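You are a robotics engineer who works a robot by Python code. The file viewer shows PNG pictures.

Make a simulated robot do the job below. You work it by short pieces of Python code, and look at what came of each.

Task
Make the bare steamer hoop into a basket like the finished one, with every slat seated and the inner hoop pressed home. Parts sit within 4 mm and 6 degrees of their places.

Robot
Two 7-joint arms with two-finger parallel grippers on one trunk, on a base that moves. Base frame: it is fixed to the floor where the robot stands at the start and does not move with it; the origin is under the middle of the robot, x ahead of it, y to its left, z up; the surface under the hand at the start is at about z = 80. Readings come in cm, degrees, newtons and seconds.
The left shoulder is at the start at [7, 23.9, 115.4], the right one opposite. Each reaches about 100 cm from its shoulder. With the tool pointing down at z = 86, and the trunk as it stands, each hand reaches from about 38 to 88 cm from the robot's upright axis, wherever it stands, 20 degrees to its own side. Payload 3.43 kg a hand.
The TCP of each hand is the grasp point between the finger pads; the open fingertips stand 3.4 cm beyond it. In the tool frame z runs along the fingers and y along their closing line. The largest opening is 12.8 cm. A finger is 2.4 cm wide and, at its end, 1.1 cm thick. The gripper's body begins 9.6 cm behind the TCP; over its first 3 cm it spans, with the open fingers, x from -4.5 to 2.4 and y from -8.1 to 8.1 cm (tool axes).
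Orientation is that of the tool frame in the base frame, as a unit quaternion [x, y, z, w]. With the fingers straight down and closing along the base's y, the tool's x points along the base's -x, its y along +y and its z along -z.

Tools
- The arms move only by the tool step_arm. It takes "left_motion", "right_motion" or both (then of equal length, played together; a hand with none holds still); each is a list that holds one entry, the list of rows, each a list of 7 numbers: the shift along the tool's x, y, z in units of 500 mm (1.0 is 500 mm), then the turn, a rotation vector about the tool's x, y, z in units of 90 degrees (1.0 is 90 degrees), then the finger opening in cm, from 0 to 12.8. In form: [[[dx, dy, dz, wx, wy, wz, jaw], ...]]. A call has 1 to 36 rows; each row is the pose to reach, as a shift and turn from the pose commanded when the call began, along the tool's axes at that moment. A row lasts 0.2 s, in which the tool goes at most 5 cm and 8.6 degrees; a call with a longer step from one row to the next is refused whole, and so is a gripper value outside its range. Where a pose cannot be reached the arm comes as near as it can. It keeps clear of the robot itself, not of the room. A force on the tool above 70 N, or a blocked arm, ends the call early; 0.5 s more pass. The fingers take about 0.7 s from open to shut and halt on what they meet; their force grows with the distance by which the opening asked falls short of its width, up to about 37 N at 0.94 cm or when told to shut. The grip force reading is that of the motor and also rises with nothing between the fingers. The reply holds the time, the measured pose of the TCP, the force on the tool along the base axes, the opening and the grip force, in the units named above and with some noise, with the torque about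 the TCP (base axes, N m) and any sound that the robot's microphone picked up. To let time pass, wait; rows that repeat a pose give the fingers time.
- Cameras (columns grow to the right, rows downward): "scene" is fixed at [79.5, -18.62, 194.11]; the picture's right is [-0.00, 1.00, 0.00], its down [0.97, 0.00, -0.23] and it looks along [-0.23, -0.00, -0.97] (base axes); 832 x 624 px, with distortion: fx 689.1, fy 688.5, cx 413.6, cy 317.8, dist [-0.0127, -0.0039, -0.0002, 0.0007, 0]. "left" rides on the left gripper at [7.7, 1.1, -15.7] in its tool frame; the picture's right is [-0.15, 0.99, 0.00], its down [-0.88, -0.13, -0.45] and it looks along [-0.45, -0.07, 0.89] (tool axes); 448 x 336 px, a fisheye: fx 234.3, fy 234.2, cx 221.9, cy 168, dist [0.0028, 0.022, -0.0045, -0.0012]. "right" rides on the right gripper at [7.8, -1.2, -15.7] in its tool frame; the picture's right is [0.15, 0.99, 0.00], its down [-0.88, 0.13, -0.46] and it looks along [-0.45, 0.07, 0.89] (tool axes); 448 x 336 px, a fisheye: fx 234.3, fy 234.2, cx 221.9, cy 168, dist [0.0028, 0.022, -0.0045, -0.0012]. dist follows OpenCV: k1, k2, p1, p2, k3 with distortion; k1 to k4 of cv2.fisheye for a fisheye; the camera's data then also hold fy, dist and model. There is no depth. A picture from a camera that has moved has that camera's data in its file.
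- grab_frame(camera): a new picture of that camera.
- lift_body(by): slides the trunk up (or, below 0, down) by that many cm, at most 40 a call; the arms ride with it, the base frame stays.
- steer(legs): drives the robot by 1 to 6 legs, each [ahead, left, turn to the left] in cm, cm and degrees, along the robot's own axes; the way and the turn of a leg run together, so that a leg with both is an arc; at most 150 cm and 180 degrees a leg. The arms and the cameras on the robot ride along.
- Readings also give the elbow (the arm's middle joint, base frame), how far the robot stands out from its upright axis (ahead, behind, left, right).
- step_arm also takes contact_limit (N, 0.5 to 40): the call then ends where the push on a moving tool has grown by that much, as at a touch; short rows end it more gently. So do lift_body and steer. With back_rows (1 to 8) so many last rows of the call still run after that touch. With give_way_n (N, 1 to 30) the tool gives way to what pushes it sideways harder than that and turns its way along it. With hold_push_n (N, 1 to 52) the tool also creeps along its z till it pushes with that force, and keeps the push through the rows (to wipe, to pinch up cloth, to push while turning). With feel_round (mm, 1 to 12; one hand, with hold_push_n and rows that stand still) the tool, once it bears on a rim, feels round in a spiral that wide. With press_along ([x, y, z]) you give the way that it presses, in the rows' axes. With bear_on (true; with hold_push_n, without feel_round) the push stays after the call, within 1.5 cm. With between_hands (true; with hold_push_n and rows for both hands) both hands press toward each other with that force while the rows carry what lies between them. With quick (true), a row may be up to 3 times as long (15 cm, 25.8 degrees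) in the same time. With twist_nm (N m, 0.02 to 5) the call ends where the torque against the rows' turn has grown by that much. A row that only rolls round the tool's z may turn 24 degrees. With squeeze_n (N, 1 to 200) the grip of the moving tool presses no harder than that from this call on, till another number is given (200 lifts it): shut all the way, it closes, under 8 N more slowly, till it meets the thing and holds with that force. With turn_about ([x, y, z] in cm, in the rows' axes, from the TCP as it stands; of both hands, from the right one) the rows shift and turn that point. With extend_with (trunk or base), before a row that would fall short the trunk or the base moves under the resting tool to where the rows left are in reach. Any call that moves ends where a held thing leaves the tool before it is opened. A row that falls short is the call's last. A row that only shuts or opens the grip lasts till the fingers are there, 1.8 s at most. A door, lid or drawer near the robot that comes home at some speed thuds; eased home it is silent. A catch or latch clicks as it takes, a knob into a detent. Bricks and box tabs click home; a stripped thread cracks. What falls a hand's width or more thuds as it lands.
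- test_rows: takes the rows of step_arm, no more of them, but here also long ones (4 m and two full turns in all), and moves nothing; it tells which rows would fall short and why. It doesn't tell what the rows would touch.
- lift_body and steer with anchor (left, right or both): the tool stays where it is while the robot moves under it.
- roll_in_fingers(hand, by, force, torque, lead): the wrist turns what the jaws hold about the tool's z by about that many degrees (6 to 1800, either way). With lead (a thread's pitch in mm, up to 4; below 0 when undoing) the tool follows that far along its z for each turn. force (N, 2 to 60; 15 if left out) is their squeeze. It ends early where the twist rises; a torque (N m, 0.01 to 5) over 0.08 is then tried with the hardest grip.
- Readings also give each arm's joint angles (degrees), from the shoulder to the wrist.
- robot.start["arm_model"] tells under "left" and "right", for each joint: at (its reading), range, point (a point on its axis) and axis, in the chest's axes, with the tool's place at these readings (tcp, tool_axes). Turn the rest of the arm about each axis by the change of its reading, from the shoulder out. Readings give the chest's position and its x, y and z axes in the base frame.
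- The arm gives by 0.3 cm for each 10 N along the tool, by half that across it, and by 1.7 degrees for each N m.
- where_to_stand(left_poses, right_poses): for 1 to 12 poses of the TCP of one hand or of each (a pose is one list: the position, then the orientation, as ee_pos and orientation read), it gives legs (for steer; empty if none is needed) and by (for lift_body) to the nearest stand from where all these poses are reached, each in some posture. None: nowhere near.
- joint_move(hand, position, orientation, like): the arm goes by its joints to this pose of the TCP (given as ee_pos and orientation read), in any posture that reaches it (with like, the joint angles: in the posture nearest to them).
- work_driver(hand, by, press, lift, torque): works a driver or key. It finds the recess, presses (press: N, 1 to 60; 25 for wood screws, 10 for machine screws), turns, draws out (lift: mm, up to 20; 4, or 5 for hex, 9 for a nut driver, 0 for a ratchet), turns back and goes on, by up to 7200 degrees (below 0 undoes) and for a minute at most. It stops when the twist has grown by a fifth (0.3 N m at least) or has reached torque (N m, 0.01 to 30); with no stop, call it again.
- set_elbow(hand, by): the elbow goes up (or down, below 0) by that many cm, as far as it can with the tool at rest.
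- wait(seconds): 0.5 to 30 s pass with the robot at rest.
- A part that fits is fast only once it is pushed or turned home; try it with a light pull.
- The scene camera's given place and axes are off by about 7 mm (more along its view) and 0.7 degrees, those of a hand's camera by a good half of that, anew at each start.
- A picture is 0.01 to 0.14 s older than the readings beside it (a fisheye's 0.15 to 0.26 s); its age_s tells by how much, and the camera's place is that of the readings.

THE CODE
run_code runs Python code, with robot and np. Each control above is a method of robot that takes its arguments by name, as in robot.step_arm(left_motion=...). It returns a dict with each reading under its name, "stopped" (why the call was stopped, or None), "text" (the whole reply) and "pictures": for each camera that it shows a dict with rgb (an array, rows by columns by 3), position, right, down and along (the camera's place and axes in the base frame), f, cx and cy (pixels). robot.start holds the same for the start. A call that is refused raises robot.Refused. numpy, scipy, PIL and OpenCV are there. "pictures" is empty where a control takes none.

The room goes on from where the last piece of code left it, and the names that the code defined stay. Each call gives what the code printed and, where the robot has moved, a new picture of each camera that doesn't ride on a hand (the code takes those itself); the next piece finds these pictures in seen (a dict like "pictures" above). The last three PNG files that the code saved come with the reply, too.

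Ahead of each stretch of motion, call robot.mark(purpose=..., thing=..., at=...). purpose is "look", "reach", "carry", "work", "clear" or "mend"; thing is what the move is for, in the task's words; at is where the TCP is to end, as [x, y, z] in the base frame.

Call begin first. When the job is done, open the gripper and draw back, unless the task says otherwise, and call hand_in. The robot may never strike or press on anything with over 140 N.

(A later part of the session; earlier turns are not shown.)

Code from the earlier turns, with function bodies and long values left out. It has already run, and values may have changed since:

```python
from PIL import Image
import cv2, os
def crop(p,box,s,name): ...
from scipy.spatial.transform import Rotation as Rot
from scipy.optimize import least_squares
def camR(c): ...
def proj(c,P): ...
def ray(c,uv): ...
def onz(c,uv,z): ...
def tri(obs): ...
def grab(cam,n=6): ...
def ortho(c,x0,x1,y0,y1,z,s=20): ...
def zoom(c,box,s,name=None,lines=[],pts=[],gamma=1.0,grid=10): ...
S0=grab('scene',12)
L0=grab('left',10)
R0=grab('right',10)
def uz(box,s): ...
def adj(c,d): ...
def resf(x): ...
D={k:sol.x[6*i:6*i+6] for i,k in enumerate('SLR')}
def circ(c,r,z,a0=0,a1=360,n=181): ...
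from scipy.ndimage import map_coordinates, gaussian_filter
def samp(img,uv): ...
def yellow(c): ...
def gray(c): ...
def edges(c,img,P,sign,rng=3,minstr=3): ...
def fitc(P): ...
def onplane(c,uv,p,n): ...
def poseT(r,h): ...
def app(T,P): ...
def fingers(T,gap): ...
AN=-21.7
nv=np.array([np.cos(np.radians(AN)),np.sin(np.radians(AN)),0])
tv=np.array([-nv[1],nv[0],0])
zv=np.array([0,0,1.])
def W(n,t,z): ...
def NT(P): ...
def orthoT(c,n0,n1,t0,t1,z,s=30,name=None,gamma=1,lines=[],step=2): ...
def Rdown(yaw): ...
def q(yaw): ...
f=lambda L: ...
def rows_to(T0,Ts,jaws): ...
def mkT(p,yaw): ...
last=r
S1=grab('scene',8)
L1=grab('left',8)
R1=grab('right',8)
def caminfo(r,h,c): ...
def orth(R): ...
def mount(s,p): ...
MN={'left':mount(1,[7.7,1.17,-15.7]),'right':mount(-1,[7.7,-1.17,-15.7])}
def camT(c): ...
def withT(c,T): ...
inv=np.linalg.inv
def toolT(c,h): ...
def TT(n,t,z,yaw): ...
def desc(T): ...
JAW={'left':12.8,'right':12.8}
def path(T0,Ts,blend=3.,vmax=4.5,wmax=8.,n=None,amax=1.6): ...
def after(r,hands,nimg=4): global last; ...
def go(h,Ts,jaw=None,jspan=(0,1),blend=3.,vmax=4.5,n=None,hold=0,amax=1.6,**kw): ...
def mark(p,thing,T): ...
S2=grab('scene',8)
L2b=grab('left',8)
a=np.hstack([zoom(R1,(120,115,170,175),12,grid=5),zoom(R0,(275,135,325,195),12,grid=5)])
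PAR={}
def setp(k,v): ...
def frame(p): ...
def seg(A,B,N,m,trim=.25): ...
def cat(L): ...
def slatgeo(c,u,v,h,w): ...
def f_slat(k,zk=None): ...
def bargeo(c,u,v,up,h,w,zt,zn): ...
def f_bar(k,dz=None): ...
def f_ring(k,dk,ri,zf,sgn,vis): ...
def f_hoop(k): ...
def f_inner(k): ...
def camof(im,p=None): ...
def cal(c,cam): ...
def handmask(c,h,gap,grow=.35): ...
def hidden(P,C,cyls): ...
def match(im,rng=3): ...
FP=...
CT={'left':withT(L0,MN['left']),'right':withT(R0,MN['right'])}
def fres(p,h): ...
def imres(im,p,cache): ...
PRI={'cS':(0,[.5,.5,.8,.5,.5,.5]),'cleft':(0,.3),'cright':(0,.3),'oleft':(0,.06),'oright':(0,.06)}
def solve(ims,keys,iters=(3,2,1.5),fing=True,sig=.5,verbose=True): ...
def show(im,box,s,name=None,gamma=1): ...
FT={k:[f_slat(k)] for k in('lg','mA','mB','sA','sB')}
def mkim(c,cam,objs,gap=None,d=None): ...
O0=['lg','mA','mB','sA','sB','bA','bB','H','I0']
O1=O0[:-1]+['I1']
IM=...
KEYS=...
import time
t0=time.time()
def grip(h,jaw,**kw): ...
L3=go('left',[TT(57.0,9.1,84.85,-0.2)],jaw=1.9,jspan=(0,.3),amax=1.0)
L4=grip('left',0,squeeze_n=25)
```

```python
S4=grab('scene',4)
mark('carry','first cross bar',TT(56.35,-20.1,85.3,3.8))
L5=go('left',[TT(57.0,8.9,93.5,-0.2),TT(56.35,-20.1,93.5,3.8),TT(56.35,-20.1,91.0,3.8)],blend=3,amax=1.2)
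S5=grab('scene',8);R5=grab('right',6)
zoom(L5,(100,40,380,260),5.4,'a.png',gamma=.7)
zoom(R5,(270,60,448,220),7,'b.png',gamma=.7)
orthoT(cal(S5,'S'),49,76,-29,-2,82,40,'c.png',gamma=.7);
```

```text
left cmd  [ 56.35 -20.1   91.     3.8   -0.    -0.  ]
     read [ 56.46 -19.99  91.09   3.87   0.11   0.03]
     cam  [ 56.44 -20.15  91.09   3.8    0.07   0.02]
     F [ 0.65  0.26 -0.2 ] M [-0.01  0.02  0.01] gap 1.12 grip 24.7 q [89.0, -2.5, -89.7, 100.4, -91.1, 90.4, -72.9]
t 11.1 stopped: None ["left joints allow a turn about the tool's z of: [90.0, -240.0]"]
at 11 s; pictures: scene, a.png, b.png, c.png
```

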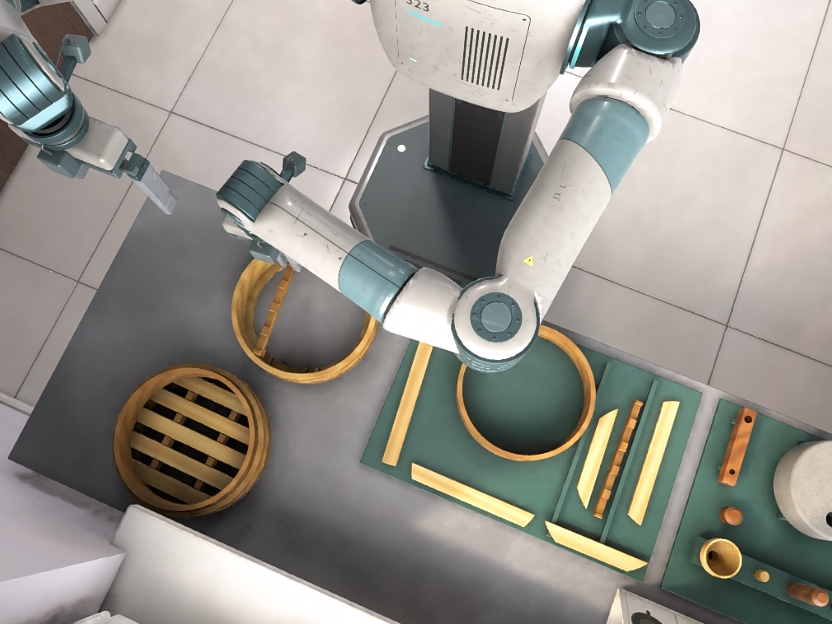

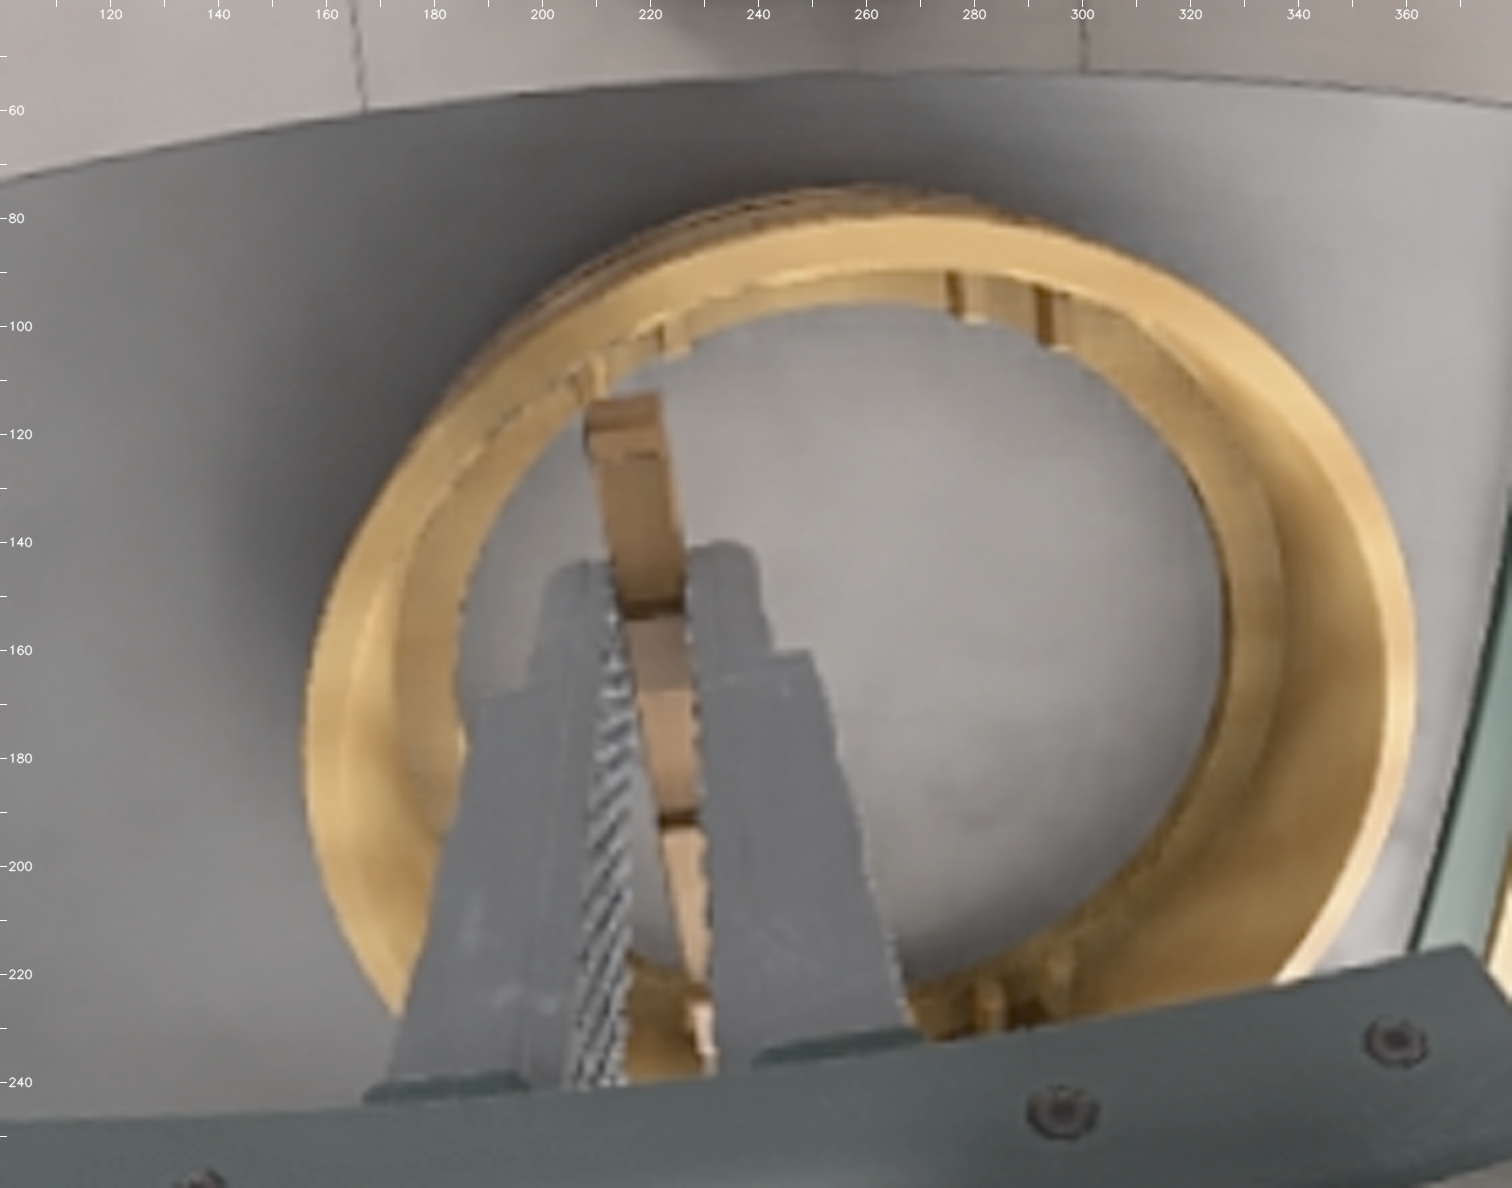

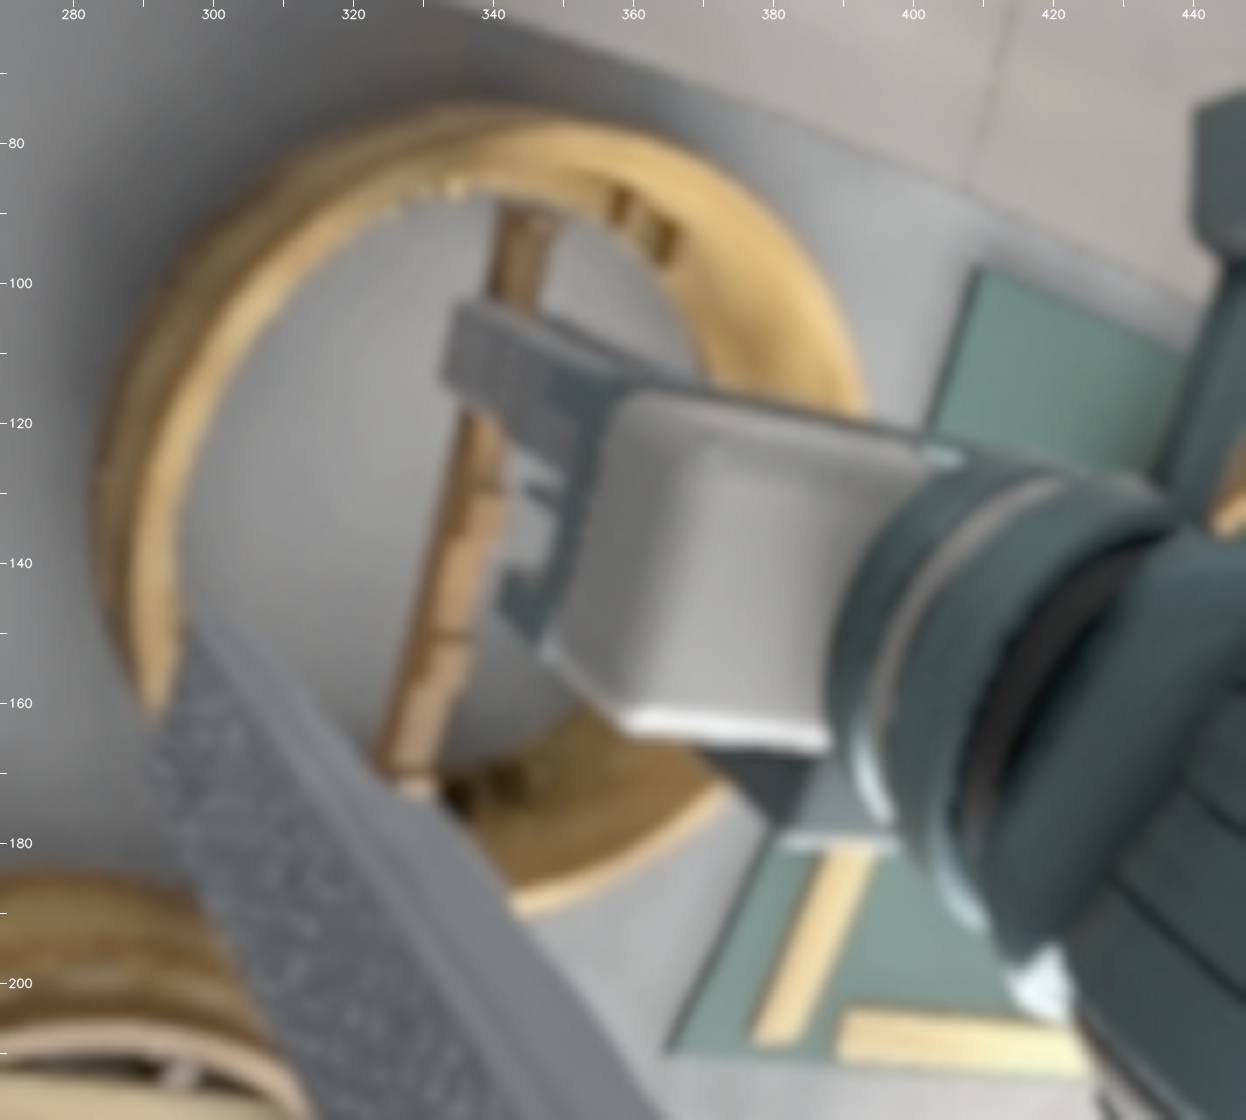

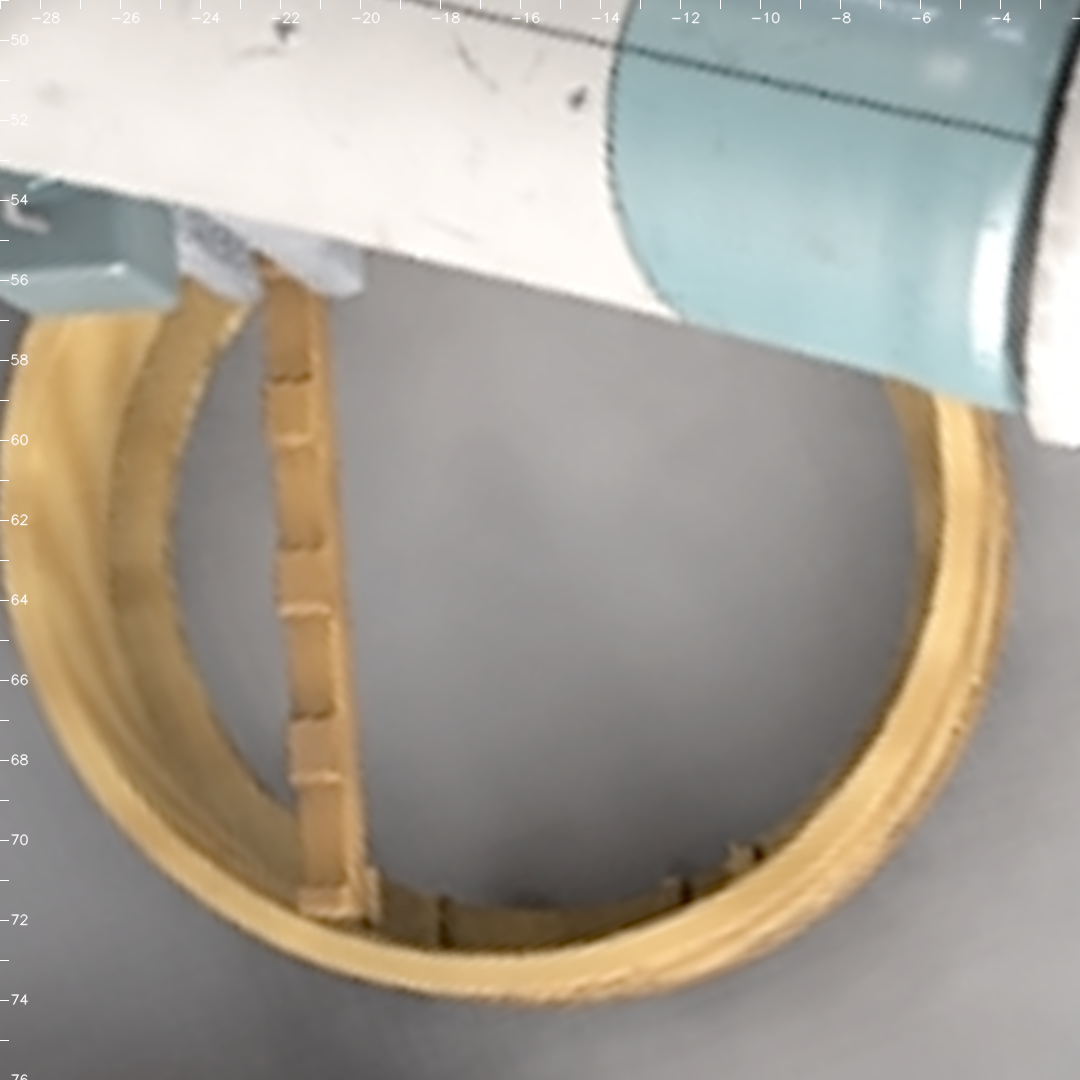

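```python
setp('zl',81.0)
FT['H']=f_hoop('H')+[f_ring('H','Hd',3,lambda p:p['zl'][0],-1,'back'),f_ring('H','Hd',3,lambda p:p['zt'][0],-1,'front')]
def pose6(x):
    T=np.eye(4); T[:3,:3]=Rot.from_euler('ZYX',[x[3]+AN,x[4],x[5]],degrees=True).as_matrix(); T[:3,3]=W(*x[:3]); return T
def un6(T):
    e=Rot.from_matrix(T[:3,:3]).as_euler('ZYX',degrees=True); return np.r_[NT(T[:3,3]),e[0]-AN,e[1],e[2]]
def f_bar6(k):
    def f(p):
        T=pose6(p[k]); b=p['bar']; return bargeo(T[:3,3],T[:3,0],T[:3,1],T[:3,2],b[0],b[1],0,b[3]-b[2])
    return dict(f=f,ch='Y',vis='back',k=k)
def f_barlow6(k):
    def f(p):
        T=pose6(p[k]); b=p['bar']; c,u,v,up=T[:3,3],T[:3,0],T[:3,1],T[:3,2]; c=c-p['bh'][0]*up
        return cat([seg(c-b[0]*u+s*b[1]*v,c+b[0]*u+s*b[1]*v,s*v,25) for s in(-1,1)]+[seg(c+s*b[0]*u-b[1]*v,c+s*b[0]*u+b[1]*v,s*u,6) for s in(-1,1)])
    return dict(f=f,ch='Y',vis='front',k=k)
setp('bh',1.9)
for k in('bA','bB'): FT[k][0]['ch']='Y'; FT[k][0]['vis']='back'
setp('hA',[62.55,-19.8,88.9,3.8,0,0]);PRI['hA']=(PAR['hA'].copy(),[9,9,9,9,9,.3]);FT['hA']=[f_bar6('hA'),f_barlow6('hA')]
IM=[mkim(S0,'S',O0),mkim(L0,'left',O0,12.8),mkim(L1,'left',O0,12.8),mkim(L2b,'left',O1,2.2),mkim(R0,'right',O0,12.8),mkim(R1,'right',O0,12.8),mkim(S2,'S',['I1','H']),mkim(L3,'left',O1,1.9),
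    mkim(L5,'left',['H','lg','I1','hA'],1.12),mkim(S5,'S',['hA']),mkim(R5,'right',['hA'],12.8)]
solve(IM,KEYS+['zl','zt','hA','bh'],iters=(3,2,1.5))
Image.fromarray(np.hstack([show(IM[-3],(145,65,375,245),4),show(IM[-2],(240,250,310,370),6),show(IM[-1],(310,70,360,190),6)])).save('a.png')
def guides(yaw,z0,z1,gi=.7,go_=1.1):
    c,u,v=frame([*PAR['H'][:2],yaw]); o=[]
    for su in(-1,1):
        for sv in(-1,1):
            for s in(-1,1):
                a=sv*4+s*gi;b=sv*4+s*go_; m=(a+b)/2; x0=np.sqrt(9.45**2-m*m);x1=np.sqrt(11.05**2-m*m)
                o.append((np.array([c+su*x*u+y*v+z1*zv for x,y in((x1,a),(x0,a),(x0,b),(x1,b))]),(255,0,0)))
    return o
ims=[orthoT(cal(c,k),50,56,-23,-9,82,55,gamma=.8) for c,k in((L5,'left'),(S1,'S'),(R0,'right'),(L1,'left'))]
ims2=[orthoT(cal(c,k),69,75,-22,-8,82,55,gamma=.5) for c,k in((L5,'left'),(S1,'S'),(R0,'right'),(L2b,'left'))]
Image.fromarray(np.hstack([np.vstack(ims),np.vstack(ims2)])).save('b.png')
zoom(L3,(0,110,150,260),9,'c.png',gamma=.7);
```

```text
cS [ 0.49  0.53 -0.3   0.06 -0.87 -0.02] +- [0.18 0.27 0.07 0.14 0.09 0.04]
cleft [ 0.13 -0.51 -0.2  -0.46 -0.14  0.36] +- [0.04 0.04 0.05 0.03 0.03 0.03]
cright [ 0.15 -0.29  0.51 -0.5  -0.57  0.37] +- [0.05 0.06 0.06 0.07 0.05 0.03]
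oleft [-0.21  0.05 -0.01] +- [0.03 0.04 0.05]
oright [-0.09  0.01 -0.01] +- [0.04 0.04 0.05]
bS [0.28] +- [0.08]
bleft [0.19] +- [0.05]
bright [0.29] +- [0.05]
zs [81.17] +- [0.06]
zsB [81.87] +- [0.07]
zm [80.77] +- [0.07]
w [2.33] +- [0.03]
pad [1.17] +- [0.01]
lg [69.85  5.47  4.83] +- [0.04 0.04 0.09]
mA [80.34 20.28 89.2 ] +- [0.05 0.05 0.11]
mB [64.14 45.5   0.21] +- [0.05 0.04 0.11]
sA [66.92 36.67  0.87] +- [0.06 0.04 0.13]
sB [80.69 40.83 89.91] +- [0.06 0.06 0.15]
hl [10.85 10.83] +- [0.04 0.04]
hm [ 9.6  10.52] +- [0.03 0.04]
hs [5.98 8.61] +- [0.05 0.06]
bA [63.43  9.17 -0.24] +- [0.05 0.04 0.13]
bB [66.07 40.06 -1.43] +- [0.06 0.05 0.13]
bar [ 9.75  0.52 82.54 82.06] +- [0.03 0.02 0.07 0.07]
H [ 62.53 -15.85] +- [0.03 0.04]
Hd [11.92 11.05 85.49  9.62] +- [0.02 0.03 0.06 0.02]
I0 [64.81 21.68] +- [0.04 0.04]
I1 [61.86 22.46] +- [0.04 0.04]
Id [10.89 10.18 85.28] +- [0.02 0.02 0.07]
zl [80.47] +- [0.17]
zt [79.95] +- [0.07]
hA [ 62.82 -19.68  88.34   4.3   -0.49   0.09] +- [0.06 0.04 0.09 0.17 0.5  0.3 ]
bh [1.54] +- [0.14]
rms [(501, 0.12), (401, 0.22), (452, 0.19), (257, 0.55), (261, 0.3), (290, 0.25), (134, 0.11), (77, 1.08), (112, 0.63), (40, 0.17), (30, 0.4)]
at 11 s; pictures: a.png, b.png, c.png
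```

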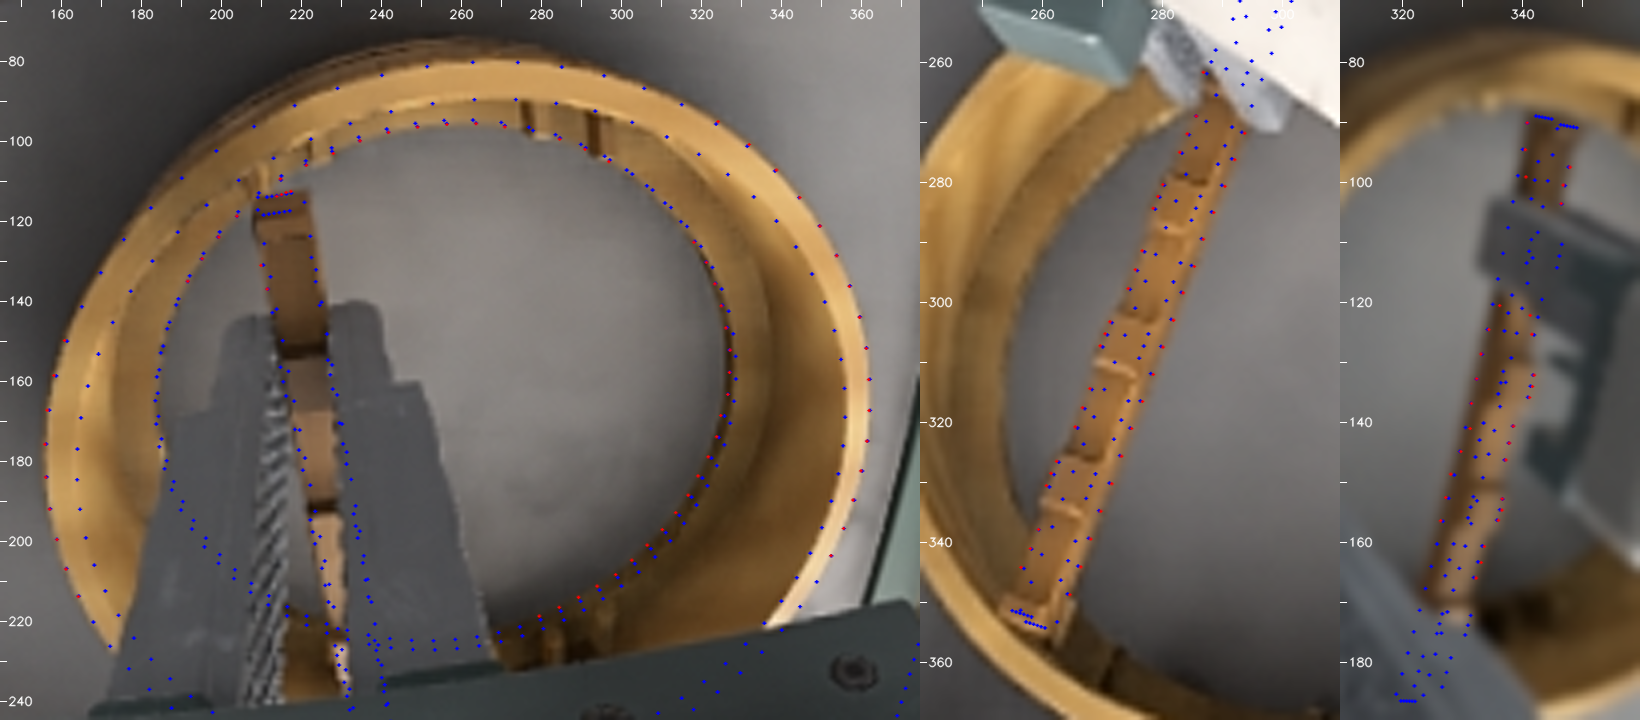

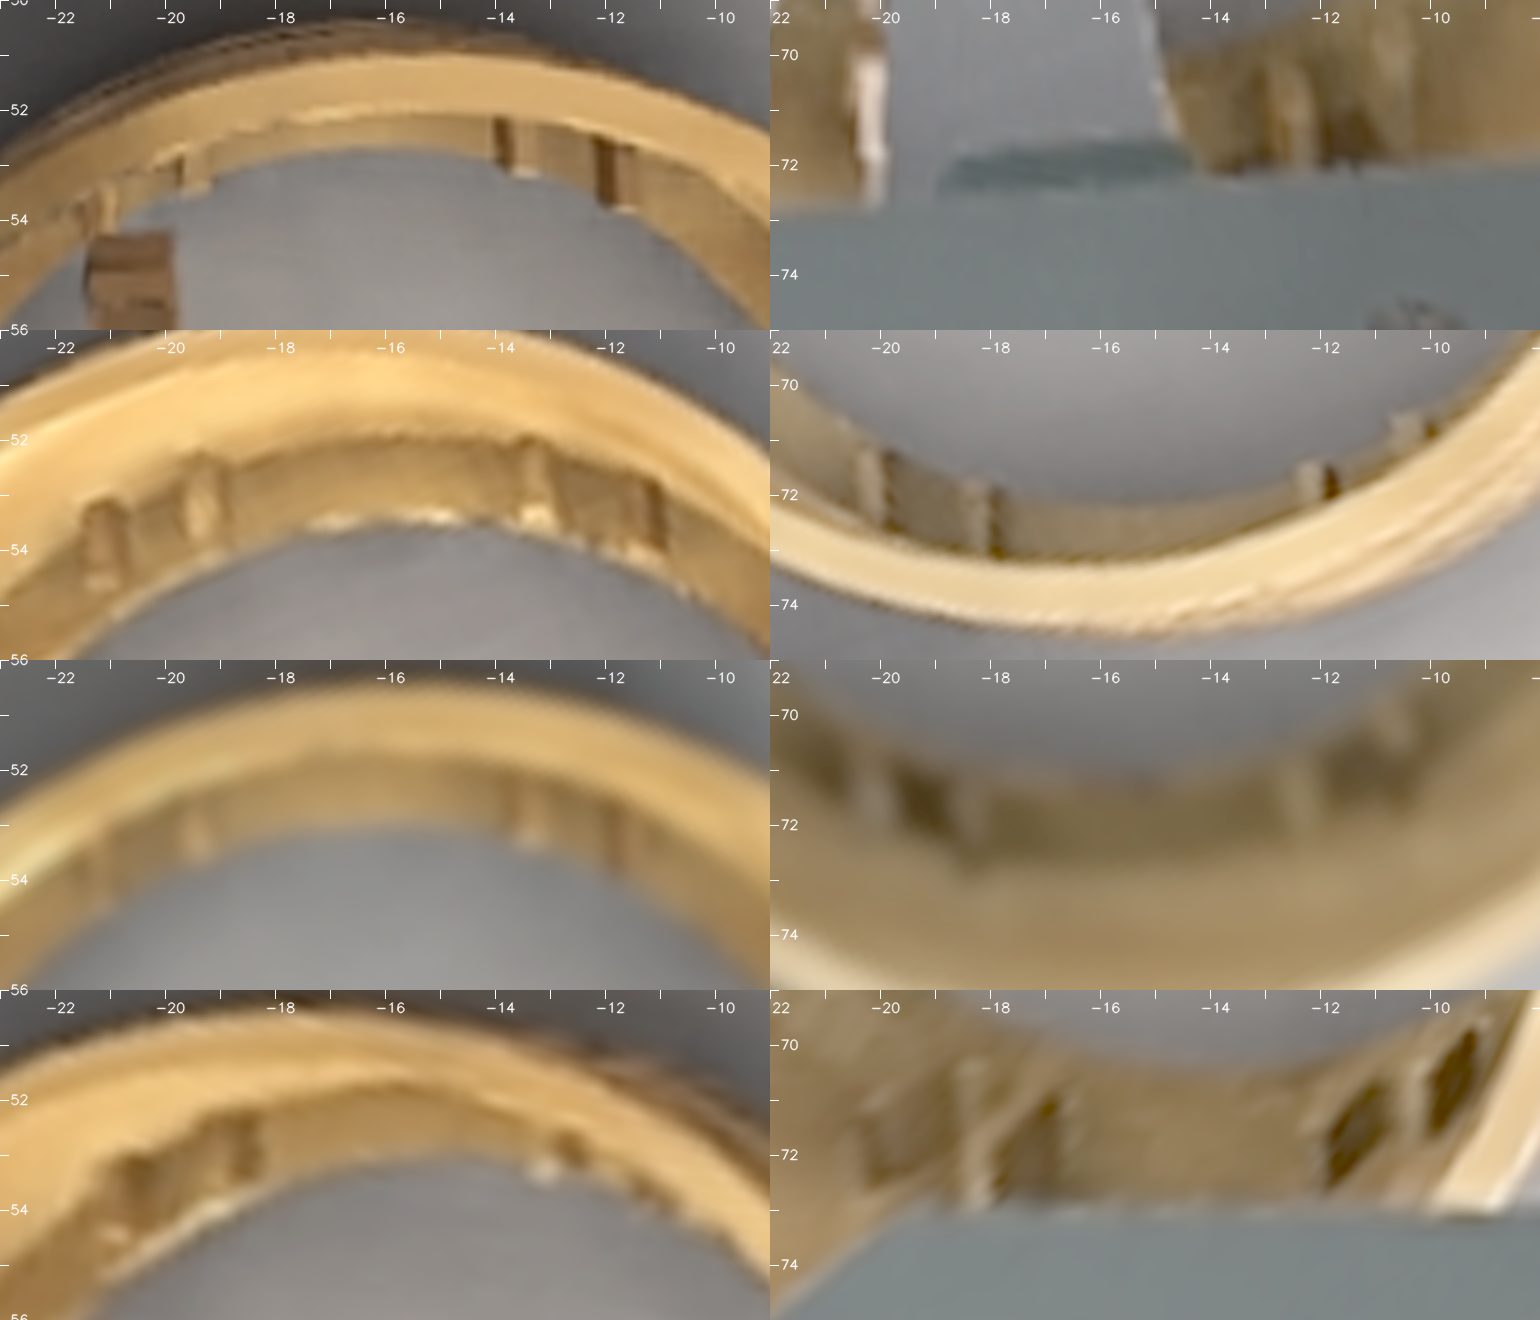

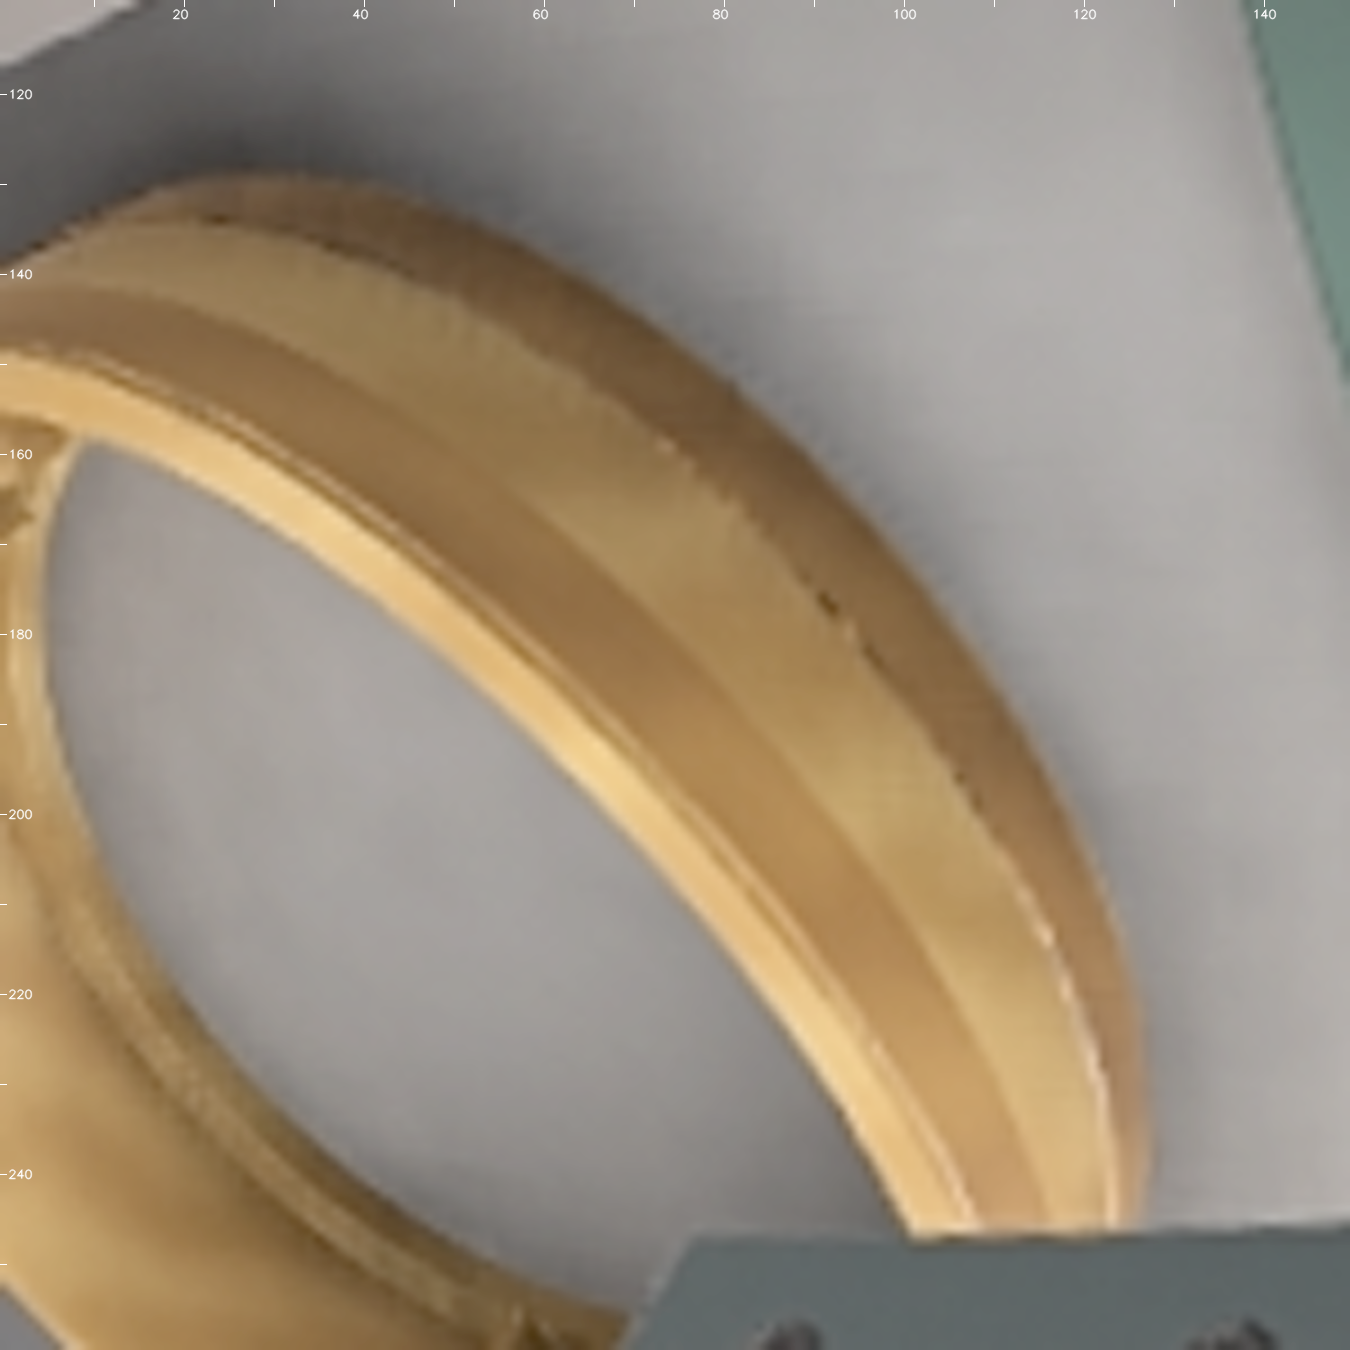

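```python
fr=[robot.grab_frame(camera='left')['pictures']['left'] for i in range(6)]
for x in fr:
    print(x['age_s'],desc(toolT(x,'left')),cv2.phaseCorrelate(gray(L5)[60:200,270:380],gray(x)[60:200,270:380])[0])
L5b=grab('left',8)
def loose(im,name,s=(.12,.12)):
    im['d']=name
    if name not in PAR: setp(name,np.zeros(6))
    PRI[name]=(0,[s[0]]*3+[s[1]]*3); return im
ds=[]
for i,im in enumerate(IM):
    if im['cam']!='S': loose(im,'e%d'%i); ds.append('e%d'%i)
IM[-1]['feats']=FT['hA']+FT['H']+FT['lg']+FT['mA']
solve(IM,KEYS+['zl','zt','hA','bh']+ds,iters=(3,2,1.5))
for im in IM:
    if 'd' in im:
        a=cal(im['c'],im['cam']);b=camof(im); print(im['d'],NT(b['position']-a['position']),NT(Rot.from_matrix(camT(b)[:3,:3]@camT(a)[:3,:3].T).as_rotvec(degrees=True)))
```

```text
0.229 [ 56.44 -20.15  91.09   3.8    0.07   0.02] (-0.0012691722061077826, 0.004968799907558719)
0.229 [ 56.44 -20.15  91.09   3.8    0.07   0.02] (0.001634112767057161, 0.0012130643291641263)
0.229 [ 56.44 -20.15  91.09   3.8    0.07   0.02] (-0.010520343865458415, -0.0008768729671828623)
0.229 [ 56.44 -20.15  91.09   3.8    0.07   0.02] (0.005423605702070233, 0.011685086642103215)
0.229 [ 56.44 -20.15  91.09   3.8    0.07   0.02] (-0.014931458817081023, -0.009530407460331958)
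0.229 [ 56.44 -20.15  91.09   3.8    0.07   0.02] (-0.0197098534245157, -0.0016380401306150816)
cS [ 0.32  0.29 -0.2   0.06 -0.75 -0.12] +- [0.21 0.28 0.18 0.14 0.1  0.08]
cleft [-0.01 -0.54 -0.31 -0.06 -0.01  0.28] +- [0.06 0.06 0.06 0.08 0.07 0.08]
cright [ 0.11 -0.27  0.45 -0.24 -0.44  0.17] +- [0.07 0.07 0.07 0.11 0.09 0.09]
oleft [-0.01 -0.01 -0.  ] +- [0.05 0.05 0.05]
oright [-0.01 -0.   -0.02] +- [0.05 0.05 0.05]
bS [0.18] +- [0.07]
bleft [0.14] +- [0.05]
bright [0.21] +- [0.04]
zs [81.05] +- [0.11]
zsB [81.81] +- [0.11]
zm [80.54] +- [0.11]
w [2.36] +- [0.02]
pad [1.17] +- [0.01]
lg [69.58  5.45  4.85] +- [0.09 0.07 0.11]
mA [80.04 20.27 89.27] +- [0.1  0.09 0.13]
mB [63.76 45.51  0.19] +- [0.11 0.13 0.13]
sA [66.59 36.67  0.95] +- [0.1  0.11 0.15]
sB [80.37 40.82 89.96] +- [0.12 0.13 0.17]
hl [10.85 10.85] +- [0.04 0.04]
hm [ 9.62 10.55] +- [0.04 0.04]
hs [5.99 8.66] +- [0.05 0.06]
bA [63.12  9.17 -0.17] +- [0.08 0.08 0.15]
bB [65.74 40.03 -1.4 ] +- [0.11 0.12 0.15]
bar [ 9.8   0.6  82.34 81.85] +- [0.03 0.02 0.11 0.11]
H [ 62.29 -15.88] +- [0.08 0.07]
Hd [11.92 11.13 85.46  9.64] +- [0.03 0.03 0.1  0.03]
I0 [64.5  21.65] +- [0.09 0.09]
I1 [61.53 22.41] +- [0.08 0.09]
Id [10.91 10.19 85.16] +- [0.03 0.02 0.1 ]
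zl [80.81] +- [0.17]
zt [79.73] +- [0.11]
hA [ 62.63 -19.67  88.3    4.41  -0.6    0.02] +- [0.09 0.07 0.12 0.18 0.49 0.3 ]
bh [1.21] +- [0.13]
e1 [ 0.02  0.03 -0.06 -0.06  0.08  0.01] +- [0.09 0.08 0.08 0.08 0.07 0.06]
e2 [-0.08  0.01  0.05 -0.1  -0.02  0.02] +- [0.07 0.08 0.06 0.08 0.07 0.06]
e3 [-0.01 -0.12  0.16  0.07 -0.08  0.03] +- [0.06 0.06 0.06 0.08 0.06 0.06]
e4 [ 0.01 -0.05  0.01  0.02  0.06  0.  ] +- [0.07 0.08 0.07 0.09 0.08 0.07]
e5 [-0.03  0.02  0.02 -0.06 -0.12  0.06] +- [0.08 0.09 0.09 0.09 0.08 0.08]
e7 [ 0.02  0.02 -0.18  0.11 -0.   -0.02] +- [0.06 0.06 0.06 0.08 0.06 0.06]
e8 [ 0.03  0.02  0.   -0.07  0.01 -0.11] +- [0.07 0.07 0.06 0.1  0.08 0.08]
e10 [ 0.03  0.07  0.   -0.03 -0.02  0.08] +- [0.09 0.09 0.09 0.1  0.09 0.08]
rms [(504, 0.12), (400, 0.16), (457, 0.15), (263, 0.14), (262, 0.24), (287, 0.24), (138, 0.11), (130, 0.13), (115, 0.2), (40, 0.09), (166, 0.25)]
e1 [-0.01  0.02  0.06] [ 0.09 -0.04  0.03]
e2 [ 0.02 -0.08 -0.04] [-0.02 -0.1  -0.03]
e3 [-0.04 -0.01 -0.2 ] [-0.05  0.07 -0.06]
e4 [-0.04 -0.01 -0.03] [0.04 0.05 0.03]
e5 [ 0.03 -0.03 -0.01] [-0.07 -0.07 -0.11]
e7 [-0.06  0.03  0.17] [0.   0.11 0.02]
e8 [0.02 0.02 0.01] [-0.04 -0.06  0.1 ]
e10 [0.06 0.04 0.03] [ 0.02 -0.03 -0.08]
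at 11 s; pictures: none, as the robot has not moved
```

```python
import matplotlib; matplotlib.use('Agg')
```

```text
Traceback (most recent call last):
  File "code21", line 2, in <module>
    import matplotlib; matplotlib.use('Agg')
    ^^^^^^^^^^^^^^^^^
ModuleNotFoundError: No module named 'matplotlib'
at 11 s; pictures: none, as the robot has not moved
```

```python
setp('g4',[63.12,9.17,82.34,0,0,0]);PRI['g4']=(PAR['g4'].copy(),[9,9,.05,9,.1,.1]);FT['g4']=[f_bar6('g4'),f_barlow6('g4')]
FT['g4'][0]['vis']='nearback'
for c in (S2,S4):
    solve([mkim(c,'S',['g4'])],['g4'],fing=False)
def barlines(T,h=9.82,w=.6,H=1.7,col=(0,0,255)):
    top=[]
    for x in(-8,-4,0,4,8): top+=[(x-1.3,0),(x-1.3,-.5),(x+1.3,-.5),(x+1.3,0)]
    pr=[(-h,-H),(-h,0)]+top+[(h,0),(h,-H)]+[(x,-H) for x in np.linspace(h,-h,8)]
    return [(app(T,[[x,s*w,z] for x,z in pr]),col) for s in(-1,1)]+[(app(T,[[s*h,-w,0],[s*h,w,0],[s*h,w,-H],[s*h,-w,-H]]),col) for s in(-1,1)]
G=guides(3.3,81,82,.73,1.13)
ims=[orthoT(c,50,56,-23,-9,82,55,gamma=.8,lines=G) for c in(camof(IM[8]),cal(S1,'S'),camof(IM[4]),camof(IM[2]))]
ims2=[orthoT(c,69,75,-22,-8,82,55,gamma=.5,lines=G) for c in(camof(IM[8]),cal(S1,'S'),camof(IM[4]),camof(IM[3]))]
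Image.fromarray(np.hstack([np.vstack(ims),np.vstack(ims2)])).save('b.png')
B=barlines(pose6(PAR['hA']))
Image.fromarray(np.hstack([zoom(camof(IM[8]),(195,100,245,240),9,lines=B),zoom(cal(S5,'S'),(245,230,305,370),9,lines=B),zoom(camof(IM[10]),(310,60,360,200),9,lines=B)])).save('a.png')
print(un6(inv(pose6([0,0,0,0,0,0]))@np.eye(4)))
def toolV(im): return camT(camof(im))@inv(camT(adj(CT[im['cam']],PAR['c'+im['cam']])))
print(desc(toolV(IM[8])), (inv(toolV(IM[8]))@pose6(PAR['hA']))[:3,3])
```

```text
g4 [63.25  9.13 82.34 -0.1  -0.    0.  ] +- [0.03 0.02 0.05 0.19 0.1  0.1 ]
rms [(50, 0.22)]
g4 [63.25  9.1  82.34  0.16  0.    0.  ] +- [0.03 0.02 0.05 0.22 0.1  0.1 ]
rms [(46, 0.22)]
[ 0.   0.   0.  43.4  0.   0. ]
[ 56.48 -20.12  91.11   3.9    0.     0.06] [-6.17  0.04  2.81]
at 11 s; pictures: b.png, a.png
```

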